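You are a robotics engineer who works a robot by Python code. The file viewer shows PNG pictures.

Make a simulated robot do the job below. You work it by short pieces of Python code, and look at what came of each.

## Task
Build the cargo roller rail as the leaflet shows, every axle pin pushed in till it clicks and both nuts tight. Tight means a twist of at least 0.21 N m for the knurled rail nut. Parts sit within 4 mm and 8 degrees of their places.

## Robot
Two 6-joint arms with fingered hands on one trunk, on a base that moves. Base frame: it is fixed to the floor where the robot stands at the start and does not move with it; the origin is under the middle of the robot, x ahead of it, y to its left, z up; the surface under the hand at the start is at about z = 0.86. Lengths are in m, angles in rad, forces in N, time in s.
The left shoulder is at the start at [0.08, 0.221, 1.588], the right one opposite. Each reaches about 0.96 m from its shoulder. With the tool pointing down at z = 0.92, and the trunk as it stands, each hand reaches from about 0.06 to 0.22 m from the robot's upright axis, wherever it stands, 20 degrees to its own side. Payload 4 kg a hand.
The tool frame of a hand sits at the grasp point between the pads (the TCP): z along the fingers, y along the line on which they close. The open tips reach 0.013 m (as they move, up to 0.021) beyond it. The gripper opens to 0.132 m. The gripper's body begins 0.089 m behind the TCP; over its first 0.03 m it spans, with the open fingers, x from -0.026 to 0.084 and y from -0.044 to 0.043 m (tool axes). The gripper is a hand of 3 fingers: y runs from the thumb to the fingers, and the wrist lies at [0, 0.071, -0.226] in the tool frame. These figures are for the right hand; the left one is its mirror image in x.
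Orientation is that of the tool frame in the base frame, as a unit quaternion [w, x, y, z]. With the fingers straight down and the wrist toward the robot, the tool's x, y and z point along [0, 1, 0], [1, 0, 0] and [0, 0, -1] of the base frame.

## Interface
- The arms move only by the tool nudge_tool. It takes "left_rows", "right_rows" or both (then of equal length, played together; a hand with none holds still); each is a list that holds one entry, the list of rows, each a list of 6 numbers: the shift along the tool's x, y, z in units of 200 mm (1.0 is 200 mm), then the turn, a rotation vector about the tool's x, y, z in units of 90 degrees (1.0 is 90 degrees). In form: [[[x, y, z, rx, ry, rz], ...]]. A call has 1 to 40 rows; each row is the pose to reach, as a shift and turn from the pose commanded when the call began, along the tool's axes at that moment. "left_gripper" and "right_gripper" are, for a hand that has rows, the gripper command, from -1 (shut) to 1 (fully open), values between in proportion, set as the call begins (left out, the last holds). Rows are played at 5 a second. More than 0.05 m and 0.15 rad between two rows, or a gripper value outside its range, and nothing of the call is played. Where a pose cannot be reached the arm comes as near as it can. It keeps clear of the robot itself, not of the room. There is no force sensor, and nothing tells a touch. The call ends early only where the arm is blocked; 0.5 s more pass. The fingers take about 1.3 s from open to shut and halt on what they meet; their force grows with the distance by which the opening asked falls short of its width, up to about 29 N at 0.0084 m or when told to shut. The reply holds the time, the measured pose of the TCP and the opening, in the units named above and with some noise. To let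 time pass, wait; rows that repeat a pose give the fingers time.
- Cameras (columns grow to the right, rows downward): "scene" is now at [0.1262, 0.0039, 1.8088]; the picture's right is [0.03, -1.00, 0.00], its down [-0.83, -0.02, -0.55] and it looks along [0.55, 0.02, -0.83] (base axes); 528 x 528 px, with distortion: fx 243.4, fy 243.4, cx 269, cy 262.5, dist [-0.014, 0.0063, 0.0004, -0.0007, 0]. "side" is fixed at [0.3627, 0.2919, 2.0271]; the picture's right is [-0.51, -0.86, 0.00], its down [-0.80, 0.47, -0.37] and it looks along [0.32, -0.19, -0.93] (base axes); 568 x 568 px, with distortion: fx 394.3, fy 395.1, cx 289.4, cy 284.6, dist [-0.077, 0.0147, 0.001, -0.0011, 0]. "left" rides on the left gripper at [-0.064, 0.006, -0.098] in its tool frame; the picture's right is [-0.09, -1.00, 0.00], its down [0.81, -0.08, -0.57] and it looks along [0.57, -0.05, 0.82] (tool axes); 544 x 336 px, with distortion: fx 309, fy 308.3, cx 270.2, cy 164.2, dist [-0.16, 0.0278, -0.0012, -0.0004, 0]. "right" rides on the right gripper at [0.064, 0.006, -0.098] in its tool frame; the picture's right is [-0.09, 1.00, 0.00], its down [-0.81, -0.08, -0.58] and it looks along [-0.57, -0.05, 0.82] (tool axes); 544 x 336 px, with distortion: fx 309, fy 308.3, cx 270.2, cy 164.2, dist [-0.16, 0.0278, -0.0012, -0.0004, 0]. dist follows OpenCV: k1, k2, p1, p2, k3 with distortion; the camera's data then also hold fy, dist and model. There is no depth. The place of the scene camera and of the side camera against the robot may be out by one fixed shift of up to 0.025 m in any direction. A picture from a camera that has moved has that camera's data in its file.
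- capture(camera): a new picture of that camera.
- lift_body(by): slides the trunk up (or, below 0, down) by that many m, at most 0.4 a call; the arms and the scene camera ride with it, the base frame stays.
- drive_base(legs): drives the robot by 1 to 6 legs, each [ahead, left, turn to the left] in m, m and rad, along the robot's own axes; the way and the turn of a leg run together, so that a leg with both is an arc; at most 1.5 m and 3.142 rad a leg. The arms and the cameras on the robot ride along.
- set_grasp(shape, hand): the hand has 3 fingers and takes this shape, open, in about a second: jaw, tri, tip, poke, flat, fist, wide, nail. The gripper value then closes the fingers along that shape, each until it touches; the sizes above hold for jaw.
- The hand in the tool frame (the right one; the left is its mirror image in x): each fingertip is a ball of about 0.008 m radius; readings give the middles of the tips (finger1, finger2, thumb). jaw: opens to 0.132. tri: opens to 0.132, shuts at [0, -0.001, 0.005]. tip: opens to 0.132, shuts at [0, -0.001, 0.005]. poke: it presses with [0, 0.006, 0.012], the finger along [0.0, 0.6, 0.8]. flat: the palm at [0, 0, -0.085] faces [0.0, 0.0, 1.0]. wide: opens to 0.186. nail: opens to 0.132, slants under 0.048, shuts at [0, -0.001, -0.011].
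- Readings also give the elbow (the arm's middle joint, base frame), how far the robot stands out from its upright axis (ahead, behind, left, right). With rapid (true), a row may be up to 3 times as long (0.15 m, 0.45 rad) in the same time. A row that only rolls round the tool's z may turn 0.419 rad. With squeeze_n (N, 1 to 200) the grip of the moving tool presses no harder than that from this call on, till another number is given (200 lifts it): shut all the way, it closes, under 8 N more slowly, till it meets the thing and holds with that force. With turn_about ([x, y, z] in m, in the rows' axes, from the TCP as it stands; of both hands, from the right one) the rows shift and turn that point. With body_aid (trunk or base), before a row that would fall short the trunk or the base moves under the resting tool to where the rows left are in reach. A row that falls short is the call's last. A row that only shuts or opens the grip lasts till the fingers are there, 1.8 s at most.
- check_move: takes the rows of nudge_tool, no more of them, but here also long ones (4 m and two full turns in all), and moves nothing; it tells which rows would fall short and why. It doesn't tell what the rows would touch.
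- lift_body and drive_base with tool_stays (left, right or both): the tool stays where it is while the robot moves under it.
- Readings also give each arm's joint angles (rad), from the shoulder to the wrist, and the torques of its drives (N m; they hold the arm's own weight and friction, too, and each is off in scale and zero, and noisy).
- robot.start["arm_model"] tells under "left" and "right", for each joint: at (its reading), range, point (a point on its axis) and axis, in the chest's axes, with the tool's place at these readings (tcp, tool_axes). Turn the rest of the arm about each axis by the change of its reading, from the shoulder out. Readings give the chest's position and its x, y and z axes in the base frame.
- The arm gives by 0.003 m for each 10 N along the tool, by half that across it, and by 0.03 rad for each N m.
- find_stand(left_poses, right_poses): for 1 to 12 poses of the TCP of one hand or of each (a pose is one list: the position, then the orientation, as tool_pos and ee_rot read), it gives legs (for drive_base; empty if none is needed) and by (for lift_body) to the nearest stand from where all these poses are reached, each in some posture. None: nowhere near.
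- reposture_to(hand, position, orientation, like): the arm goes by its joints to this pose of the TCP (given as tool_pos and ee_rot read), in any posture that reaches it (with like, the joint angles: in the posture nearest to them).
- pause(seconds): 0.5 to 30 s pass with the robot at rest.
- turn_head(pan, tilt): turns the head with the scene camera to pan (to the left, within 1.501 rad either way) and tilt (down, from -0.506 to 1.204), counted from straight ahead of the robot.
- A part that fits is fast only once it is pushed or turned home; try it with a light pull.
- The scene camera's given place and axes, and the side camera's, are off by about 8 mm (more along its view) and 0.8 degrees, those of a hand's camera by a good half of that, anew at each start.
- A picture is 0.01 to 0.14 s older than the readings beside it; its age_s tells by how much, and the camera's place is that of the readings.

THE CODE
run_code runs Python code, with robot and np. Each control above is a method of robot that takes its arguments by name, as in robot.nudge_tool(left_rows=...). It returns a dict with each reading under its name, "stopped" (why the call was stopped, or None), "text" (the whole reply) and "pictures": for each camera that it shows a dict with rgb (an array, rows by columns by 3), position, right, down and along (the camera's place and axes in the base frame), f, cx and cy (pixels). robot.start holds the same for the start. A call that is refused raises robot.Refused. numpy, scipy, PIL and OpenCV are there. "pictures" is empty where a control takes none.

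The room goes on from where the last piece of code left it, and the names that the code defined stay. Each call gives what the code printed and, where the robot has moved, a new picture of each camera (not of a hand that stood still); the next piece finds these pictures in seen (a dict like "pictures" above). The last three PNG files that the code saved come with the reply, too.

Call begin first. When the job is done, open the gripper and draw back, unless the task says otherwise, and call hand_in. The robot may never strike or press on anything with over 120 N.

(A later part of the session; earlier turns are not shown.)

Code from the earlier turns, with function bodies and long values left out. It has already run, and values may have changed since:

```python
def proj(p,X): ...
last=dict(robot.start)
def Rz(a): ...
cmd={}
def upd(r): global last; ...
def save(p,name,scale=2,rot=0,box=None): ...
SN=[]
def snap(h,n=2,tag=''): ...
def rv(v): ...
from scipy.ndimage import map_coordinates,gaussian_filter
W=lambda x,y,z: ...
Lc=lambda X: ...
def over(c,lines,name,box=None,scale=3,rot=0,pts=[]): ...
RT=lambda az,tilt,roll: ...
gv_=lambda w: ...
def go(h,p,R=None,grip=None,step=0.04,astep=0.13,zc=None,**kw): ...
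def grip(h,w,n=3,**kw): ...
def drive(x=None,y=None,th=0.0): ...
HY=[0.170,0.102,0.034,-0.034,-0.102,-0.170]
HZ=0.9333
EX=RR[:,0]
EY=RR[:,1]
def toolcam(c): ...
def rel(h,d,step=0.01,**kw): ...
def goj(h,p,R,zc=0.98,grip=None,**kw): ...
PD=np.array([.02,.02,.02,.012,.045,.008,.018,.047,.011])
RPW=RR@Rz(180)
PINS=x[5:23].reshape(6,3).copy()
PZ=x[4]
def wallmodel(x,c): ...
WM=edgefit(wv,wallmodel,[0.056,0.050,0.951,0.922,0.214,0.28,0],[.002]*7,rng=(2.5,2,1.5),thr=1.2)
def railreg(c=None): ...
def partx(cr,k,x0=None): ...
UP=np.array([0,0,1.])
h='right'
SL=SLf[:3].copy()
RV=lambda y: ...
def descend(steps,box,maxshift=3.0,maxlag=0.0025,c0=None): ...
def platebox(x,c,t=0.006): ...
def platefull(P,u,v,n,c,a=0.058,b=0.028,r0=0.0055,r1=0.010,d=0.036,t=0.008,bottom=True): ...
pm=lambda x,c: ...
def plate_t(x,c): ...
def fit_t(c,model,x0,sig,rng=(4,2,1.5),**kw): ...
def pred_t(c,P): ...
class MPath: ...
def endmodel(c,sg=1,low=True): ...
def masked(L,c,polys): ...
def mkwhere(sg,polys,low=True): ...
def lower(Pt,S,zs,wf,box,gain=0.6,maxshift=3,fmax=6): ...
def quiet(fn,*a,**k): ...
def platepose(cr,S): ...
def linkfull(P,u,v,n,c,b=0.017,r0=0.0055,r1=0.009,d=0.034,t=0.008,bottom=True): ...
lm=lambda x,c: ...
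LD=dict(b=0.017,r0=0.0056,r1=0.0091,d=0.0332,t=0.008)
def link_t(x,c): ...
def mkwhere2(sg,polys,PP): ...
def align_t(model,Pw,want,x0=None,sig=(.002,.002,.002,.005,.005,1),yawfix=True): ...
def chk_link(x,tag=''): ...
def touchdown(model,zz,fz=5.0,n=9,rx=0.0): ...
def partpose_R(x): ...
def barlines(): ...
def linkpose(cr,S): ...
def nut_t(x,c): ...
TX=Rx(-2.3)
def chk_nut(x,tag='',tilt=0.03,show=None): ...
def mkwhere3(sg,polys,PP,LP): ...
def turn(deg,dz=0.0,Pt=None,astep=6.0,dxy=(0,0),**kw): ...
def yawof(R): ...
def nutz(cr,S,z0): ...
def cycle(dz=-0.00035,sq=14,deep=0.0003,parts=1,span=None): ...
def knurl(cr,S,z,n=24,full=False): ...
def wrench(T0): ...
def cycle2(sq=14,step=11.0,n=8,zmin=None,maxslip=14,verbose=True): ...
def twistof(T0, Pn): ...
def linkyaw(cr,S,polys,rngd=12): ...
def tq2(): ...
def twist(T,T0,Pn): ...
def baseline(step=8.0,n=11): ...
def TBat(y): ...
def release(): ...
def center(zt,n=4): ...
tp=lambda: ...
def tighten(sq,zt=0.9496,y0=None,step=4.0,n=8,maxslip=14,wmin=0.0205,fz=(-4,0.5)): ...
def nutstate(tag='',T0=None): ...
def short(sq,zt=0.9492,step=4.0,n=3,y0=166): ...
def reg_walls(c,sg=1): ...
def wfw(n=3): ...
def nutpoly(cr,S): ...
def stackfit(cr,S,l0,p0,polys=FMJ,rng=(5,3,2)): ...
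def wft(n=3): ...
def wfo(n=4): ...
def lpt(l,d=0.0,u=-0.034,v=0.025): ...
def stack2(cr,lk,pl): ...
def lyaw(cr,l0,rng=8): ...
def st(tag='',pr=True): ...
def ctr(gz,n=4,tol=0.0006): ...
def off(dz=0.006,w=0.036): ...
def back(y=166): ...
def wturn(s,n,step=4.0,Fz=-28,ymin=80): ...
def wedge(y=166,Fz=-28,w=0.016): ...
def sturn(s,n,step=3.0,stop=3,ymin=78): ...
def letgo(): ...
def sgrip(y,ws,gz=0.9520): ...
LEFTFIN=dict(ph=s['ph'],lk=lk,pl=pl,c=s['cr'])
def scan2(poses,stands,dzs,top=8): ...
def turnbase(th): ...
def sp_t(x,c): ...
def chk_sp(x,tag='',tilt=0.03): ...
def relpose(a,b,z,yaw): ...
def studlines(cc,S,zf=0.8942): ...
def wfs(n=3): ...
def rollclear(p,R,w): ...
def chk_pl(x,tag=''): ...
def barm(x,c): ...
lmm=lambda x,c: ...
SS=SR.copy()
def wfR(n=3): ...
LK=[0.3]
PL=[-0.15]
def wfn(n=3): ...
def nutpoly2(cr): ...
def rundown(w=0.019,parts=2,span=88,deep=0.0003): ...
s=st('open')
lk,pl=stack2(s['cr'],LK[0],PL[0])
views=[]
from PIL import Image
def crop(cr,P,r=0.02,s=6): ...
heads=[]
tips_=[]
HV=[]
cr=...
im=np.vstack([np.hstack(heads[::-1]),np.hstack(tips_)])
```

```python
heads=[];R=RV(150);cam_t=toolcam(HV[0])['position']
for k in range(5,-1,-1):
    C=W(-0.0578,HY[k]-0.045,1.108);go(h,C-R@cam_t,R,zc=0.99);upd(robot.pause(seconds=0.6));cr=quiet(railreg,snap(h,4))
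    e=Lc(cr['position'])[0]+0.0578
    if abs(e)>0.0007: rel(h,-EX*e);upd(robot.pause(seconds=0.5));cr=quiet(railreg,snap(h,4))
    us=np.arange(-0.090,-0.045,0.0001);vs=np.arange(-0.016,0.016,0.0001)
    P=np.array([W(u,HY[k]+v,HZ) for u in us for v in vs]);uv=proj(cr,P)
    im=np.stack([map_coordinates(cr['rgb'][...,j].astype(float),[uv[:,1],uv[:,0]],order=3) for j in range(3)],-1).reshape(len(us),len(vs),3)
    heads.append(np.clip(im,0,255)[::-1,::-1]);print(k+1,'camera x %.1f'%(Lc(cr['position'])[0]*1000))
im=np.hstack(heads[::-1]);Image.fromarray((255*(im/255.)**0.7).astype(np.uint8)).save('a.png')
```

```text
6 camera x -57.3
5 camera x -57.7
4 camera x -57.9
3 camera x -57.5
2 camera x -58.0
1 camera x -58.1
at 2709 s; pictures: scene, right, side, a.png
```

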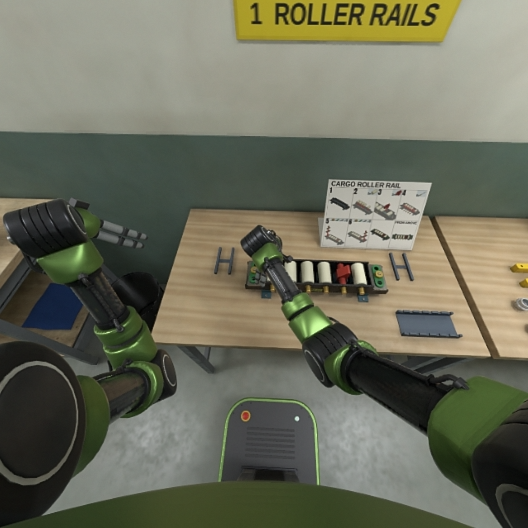

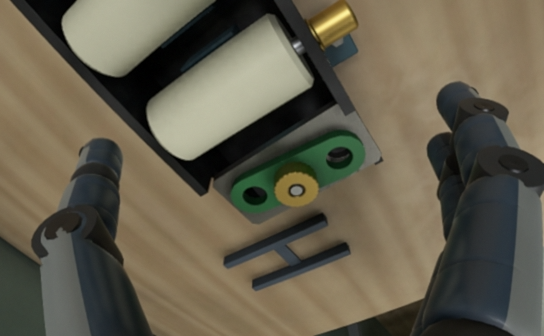

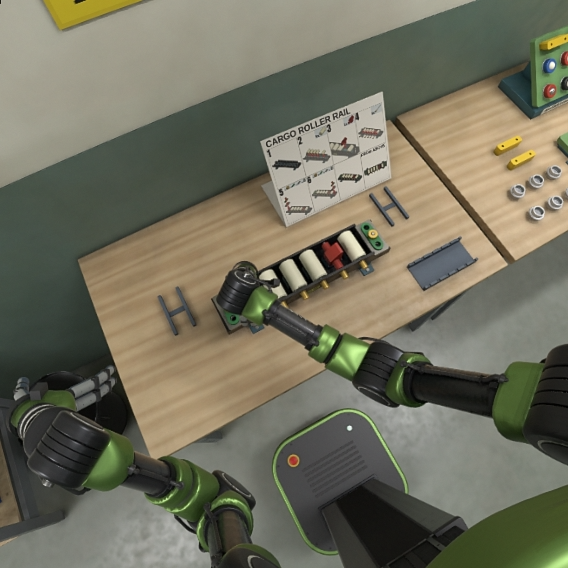

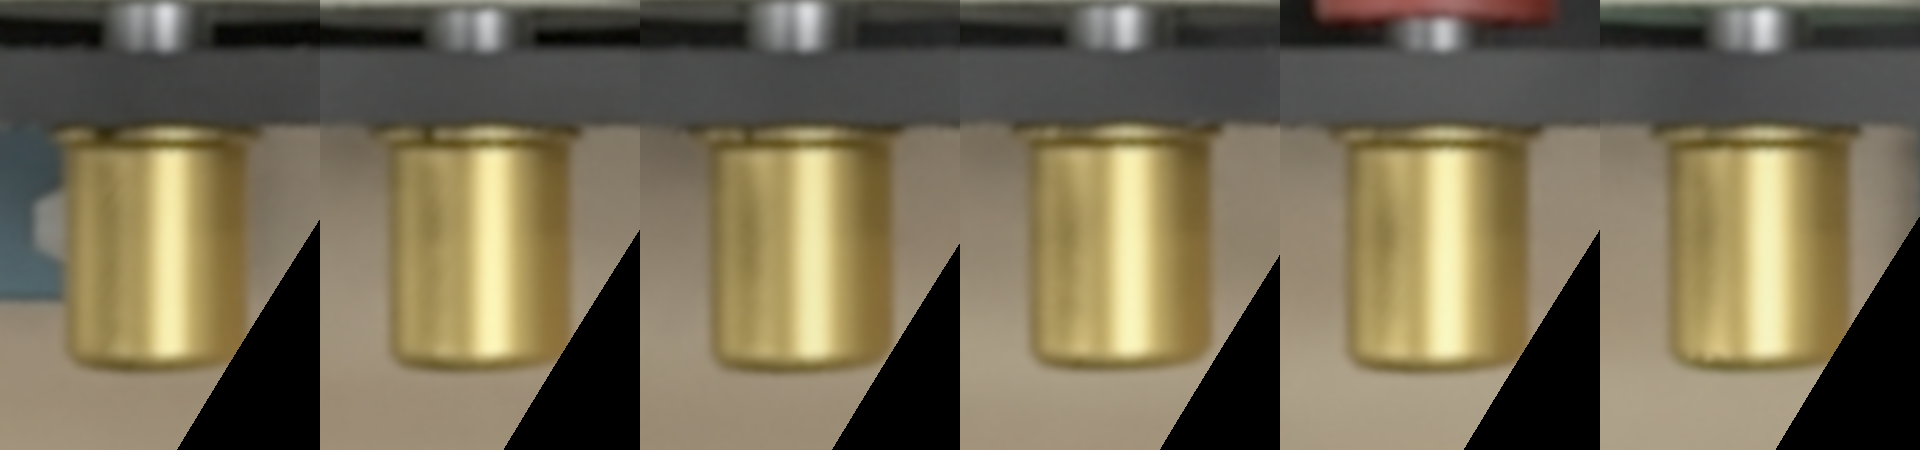

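```python
go(h,SL+[0,0,0.035]+0.0*EX,RV(160)@TX,zc=0.965,grip=gv_(0.08));upd(robot.pause(seconds=0.6))
SS=SL.copy();SG=1;p,Rm,cr=wfo(4);print('left link, plate',stack2(cr,-3.8,2.5),'nut top %.4f'%nutz(cr,SS,0.9494),'phase',knurl(cr,SS,0.9494)[0],'was',LEFTFIN['ph'])
rel(h,[0,0,0.09],step=0.03,grip=1.0)
Cl=np.array([0.97,-0.215,1.0]);cand=[]
for c in SN:
    d=Cl-np.array(c['position']);n=np.linalg.norm(d)
    if d@np.array(c['along'])/n>0.8: cand.append((round(n,3),c['i'],np.round(c['position'],2).tolist()))
cand.sort();print(cand[:12]);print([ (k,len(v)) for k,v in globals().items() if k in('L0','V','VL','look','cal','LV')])
print(np.round(RPW,3),PD)
```

```text
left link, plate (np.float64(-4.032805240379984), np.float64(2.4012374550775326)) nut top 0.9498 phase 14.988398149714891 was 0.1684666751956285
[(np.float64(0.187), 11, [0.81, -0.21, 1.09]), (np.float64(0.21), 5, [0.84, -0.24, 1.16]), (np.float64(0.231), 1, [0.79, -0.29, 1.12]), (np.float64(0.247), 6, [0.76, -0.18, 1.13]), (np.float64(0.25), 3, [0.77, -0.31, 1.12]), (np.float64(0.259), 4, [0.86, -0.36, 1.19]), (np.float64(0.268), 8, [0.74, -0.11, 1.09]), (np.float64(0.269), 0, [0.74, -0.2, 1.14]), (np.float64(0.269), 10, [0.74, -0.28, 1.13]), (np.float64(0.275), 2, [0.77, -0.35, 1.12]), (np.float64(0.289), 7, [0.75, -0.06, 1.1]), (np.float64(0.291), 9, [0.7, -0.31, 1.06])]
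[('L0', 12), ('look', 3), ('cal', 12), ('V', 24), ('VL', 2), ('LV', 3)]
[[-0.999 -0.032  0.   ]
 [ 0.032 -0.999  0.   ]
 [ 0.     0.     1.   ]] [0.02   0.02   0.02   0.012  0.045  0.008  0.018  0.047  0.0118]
at 2712 s; pictures: scene, right, side
```

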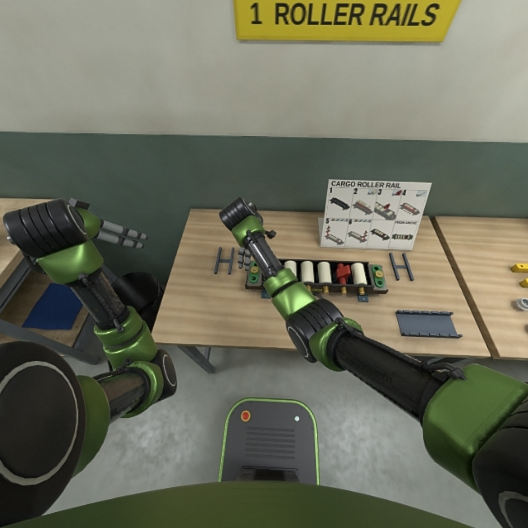

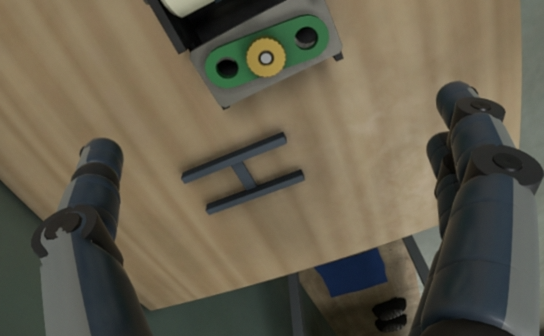

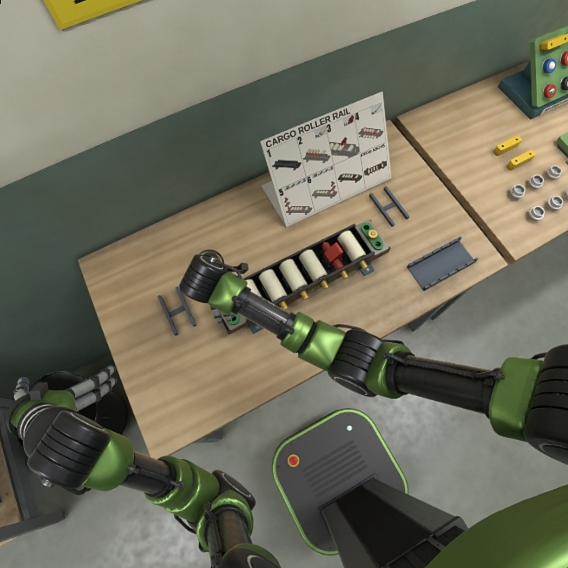

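```python
def upright(c):
    d=np.array(c['down']);r=np.array(c['right'])
    k=np.argmax([-d[2],-r[2],d[2],r[2]]);return np.rot90(c['rgb'],[0,-1,2,1][k])
for nm,i in(('a.png',11),('b.png',5)):
    im=Image.fromarray(np.ascontiguousarray(upright(SN[i])));im.resize((im.width*3,im.height*3),Image.BICUBIC).save(nm)
cr=views[4][0];im=Image.fromarray(np.ascontiguousarray(np.rot90(HV[0]['rgb'],2)));im.resize((im.width*2,im.height*2),Image.BICUBIC).save('c.png')
```

```text
at 2712 s; pictures: a.png, b.png, c.png
```

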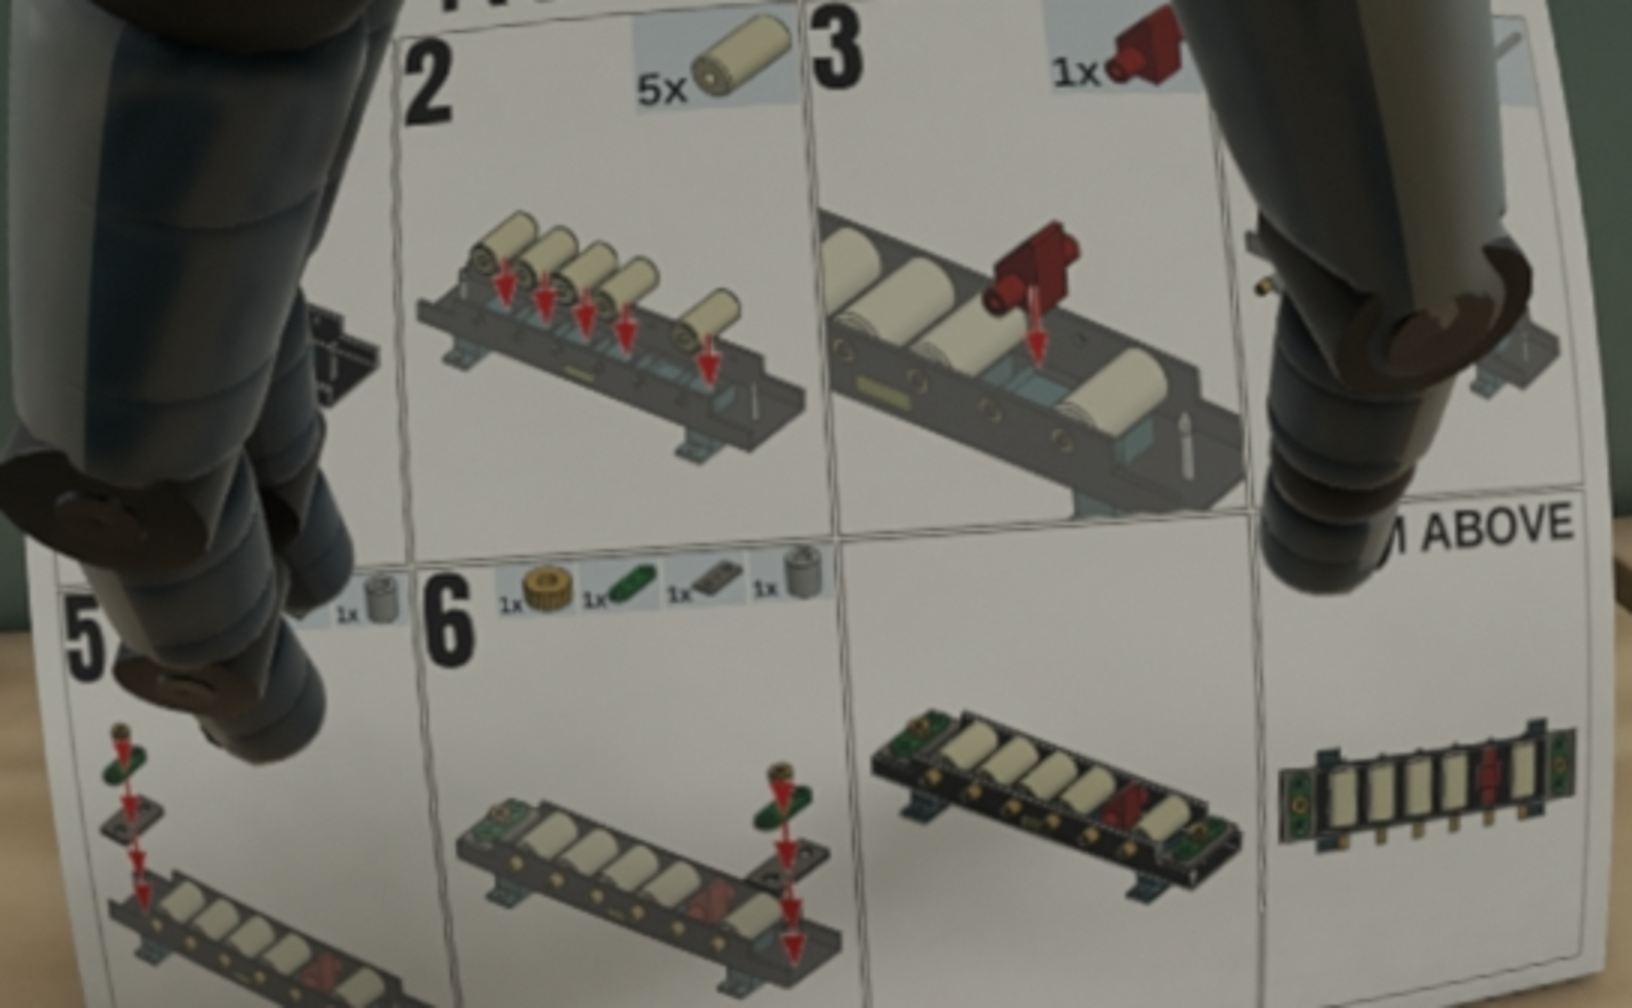

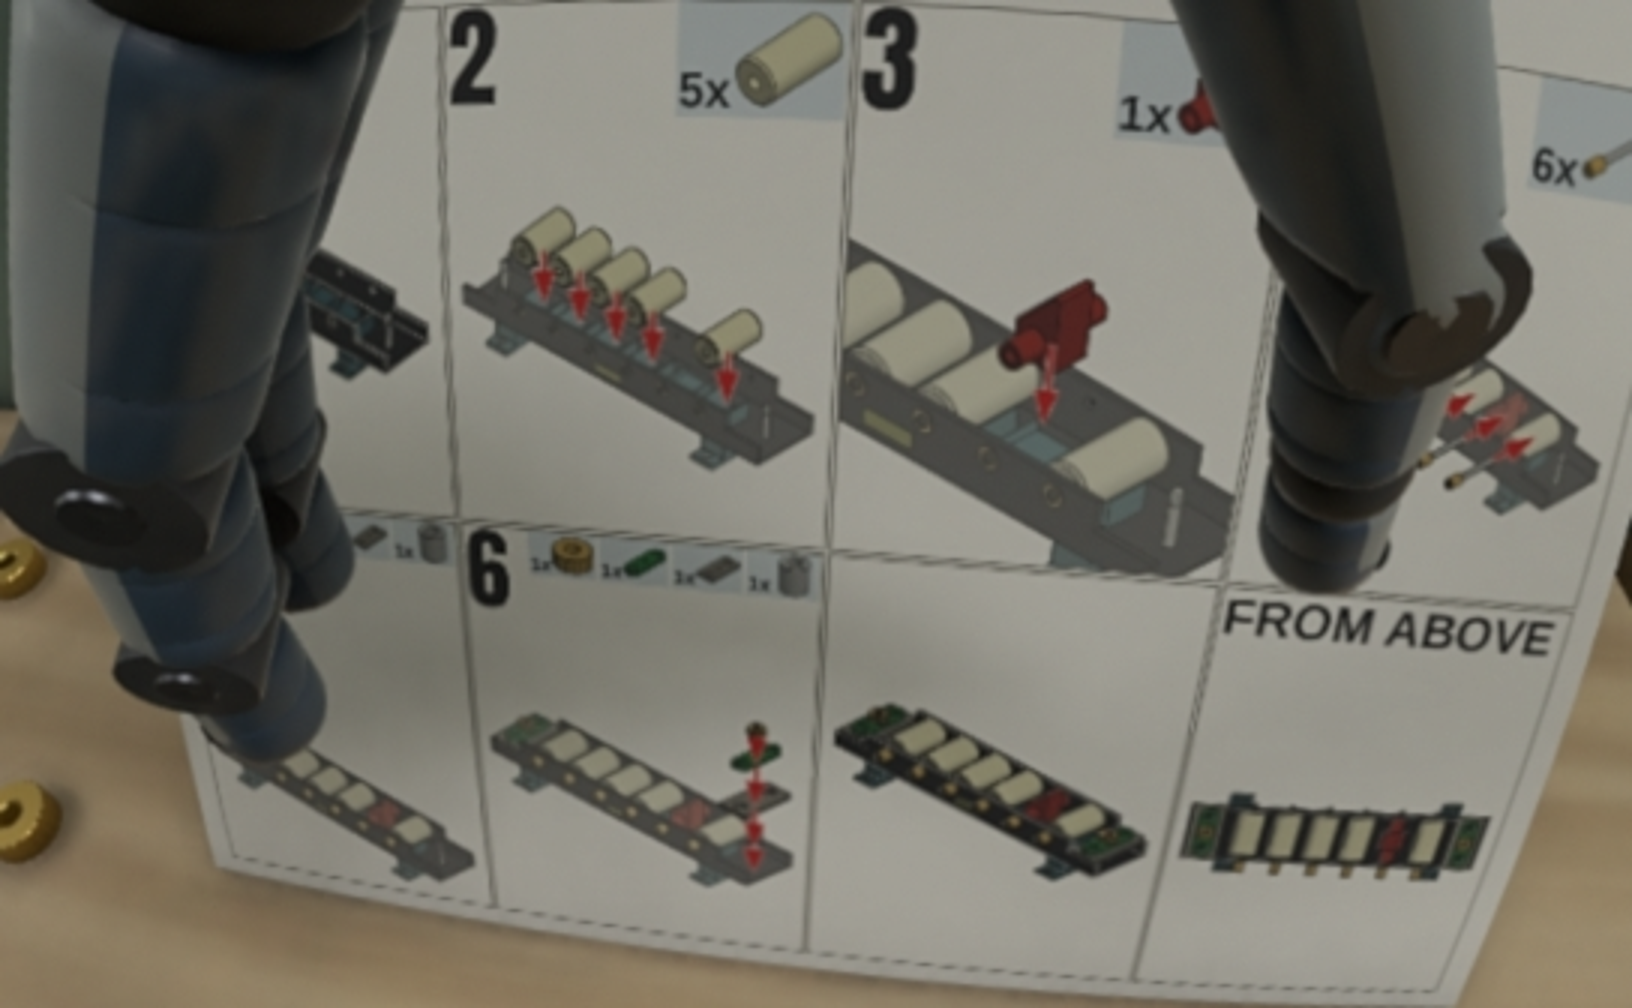

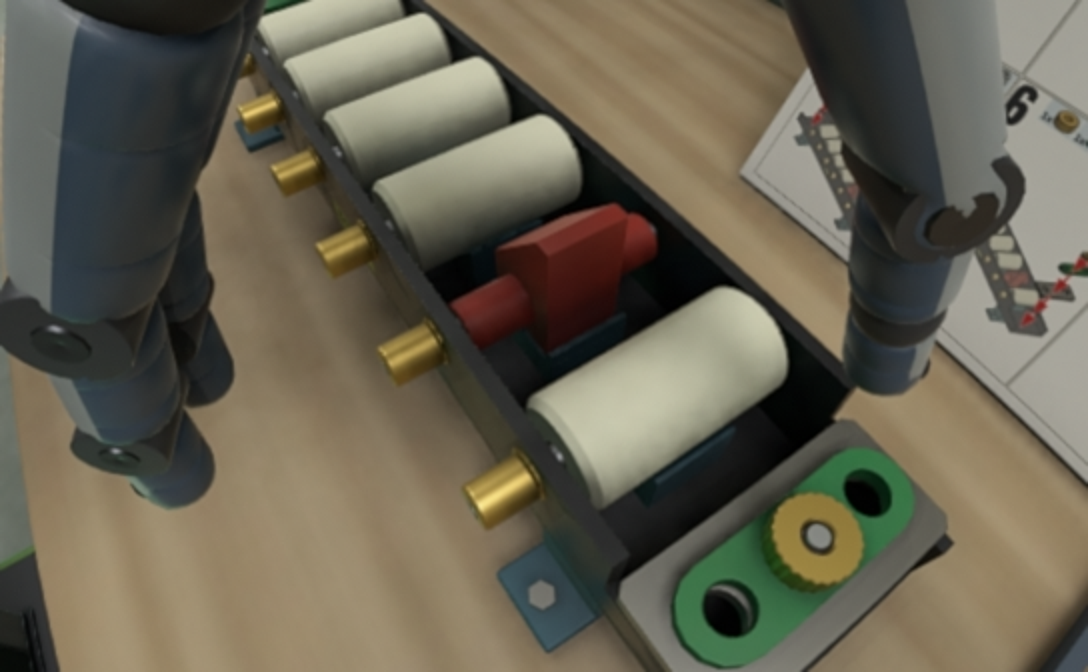

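```python
go(h,cmd[h][0]+[-0.02,-0.05,0.04],RV(125),grip=1.0,squeeze_n=200,zc=1.03)
goj(h,[0.70,-0.02,1.22],RT(5,35,100),zc=1.05)
drive(-0.10,0.0);upd(robot.pause(seconds=2))
print(last['right_tool_pos'], last['right_grip_width'], last['left_tool_pos'], last['left_grip_width'])
r=robot.capture(camera='side');c=r['pictures']['side'];save(c,'a.png',4,box=(140,150,500,360))
```

```text
drive None [-0.0975, 0.0022, -0.036] [-0.0946, 0.0012, 1.5559]
[0.4812, -0.234, 1.2185] 0.1316 [0.415, 0.3889, 1.3178] 0.1318
at 2721 s; pictures: scene, right, left, side, a.png
```

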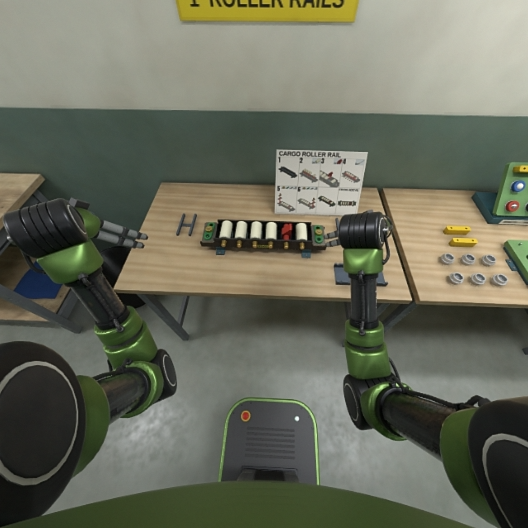

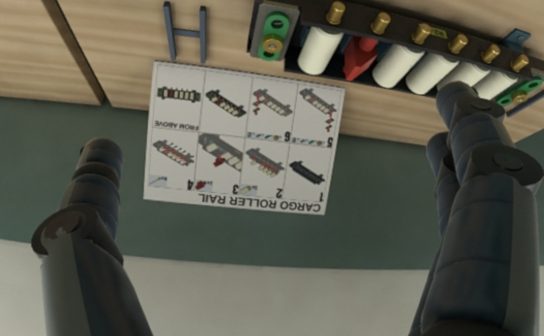

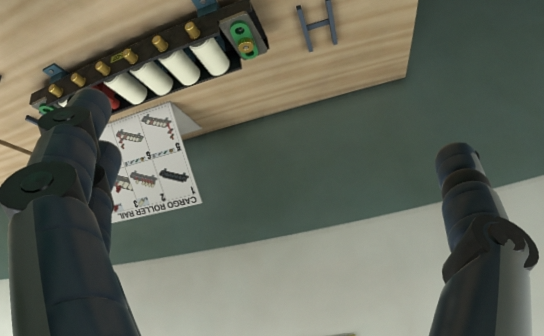

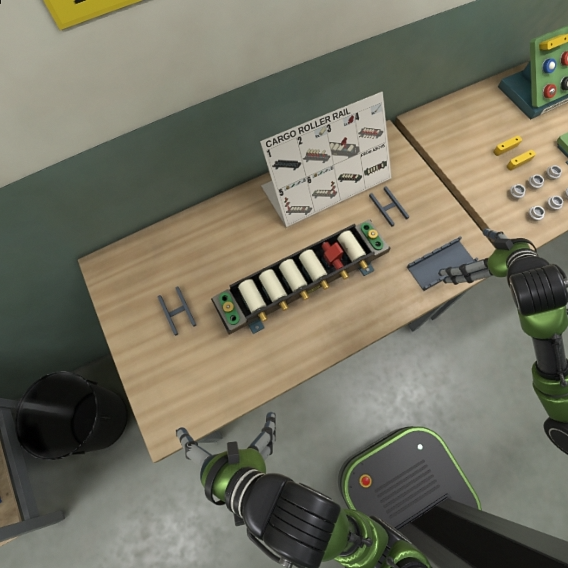

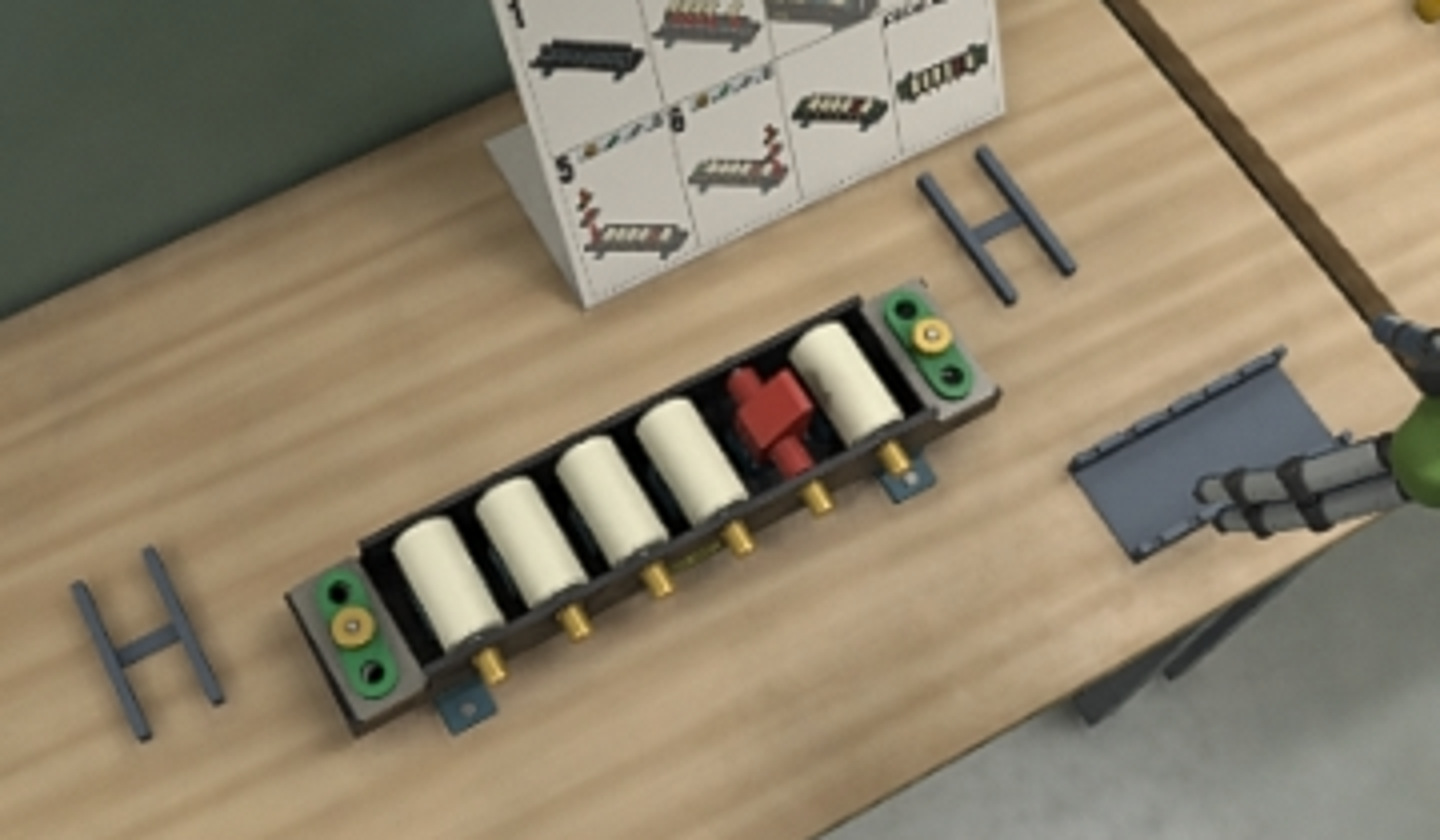

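Request:
hand_in()

```text
Handed in.
```

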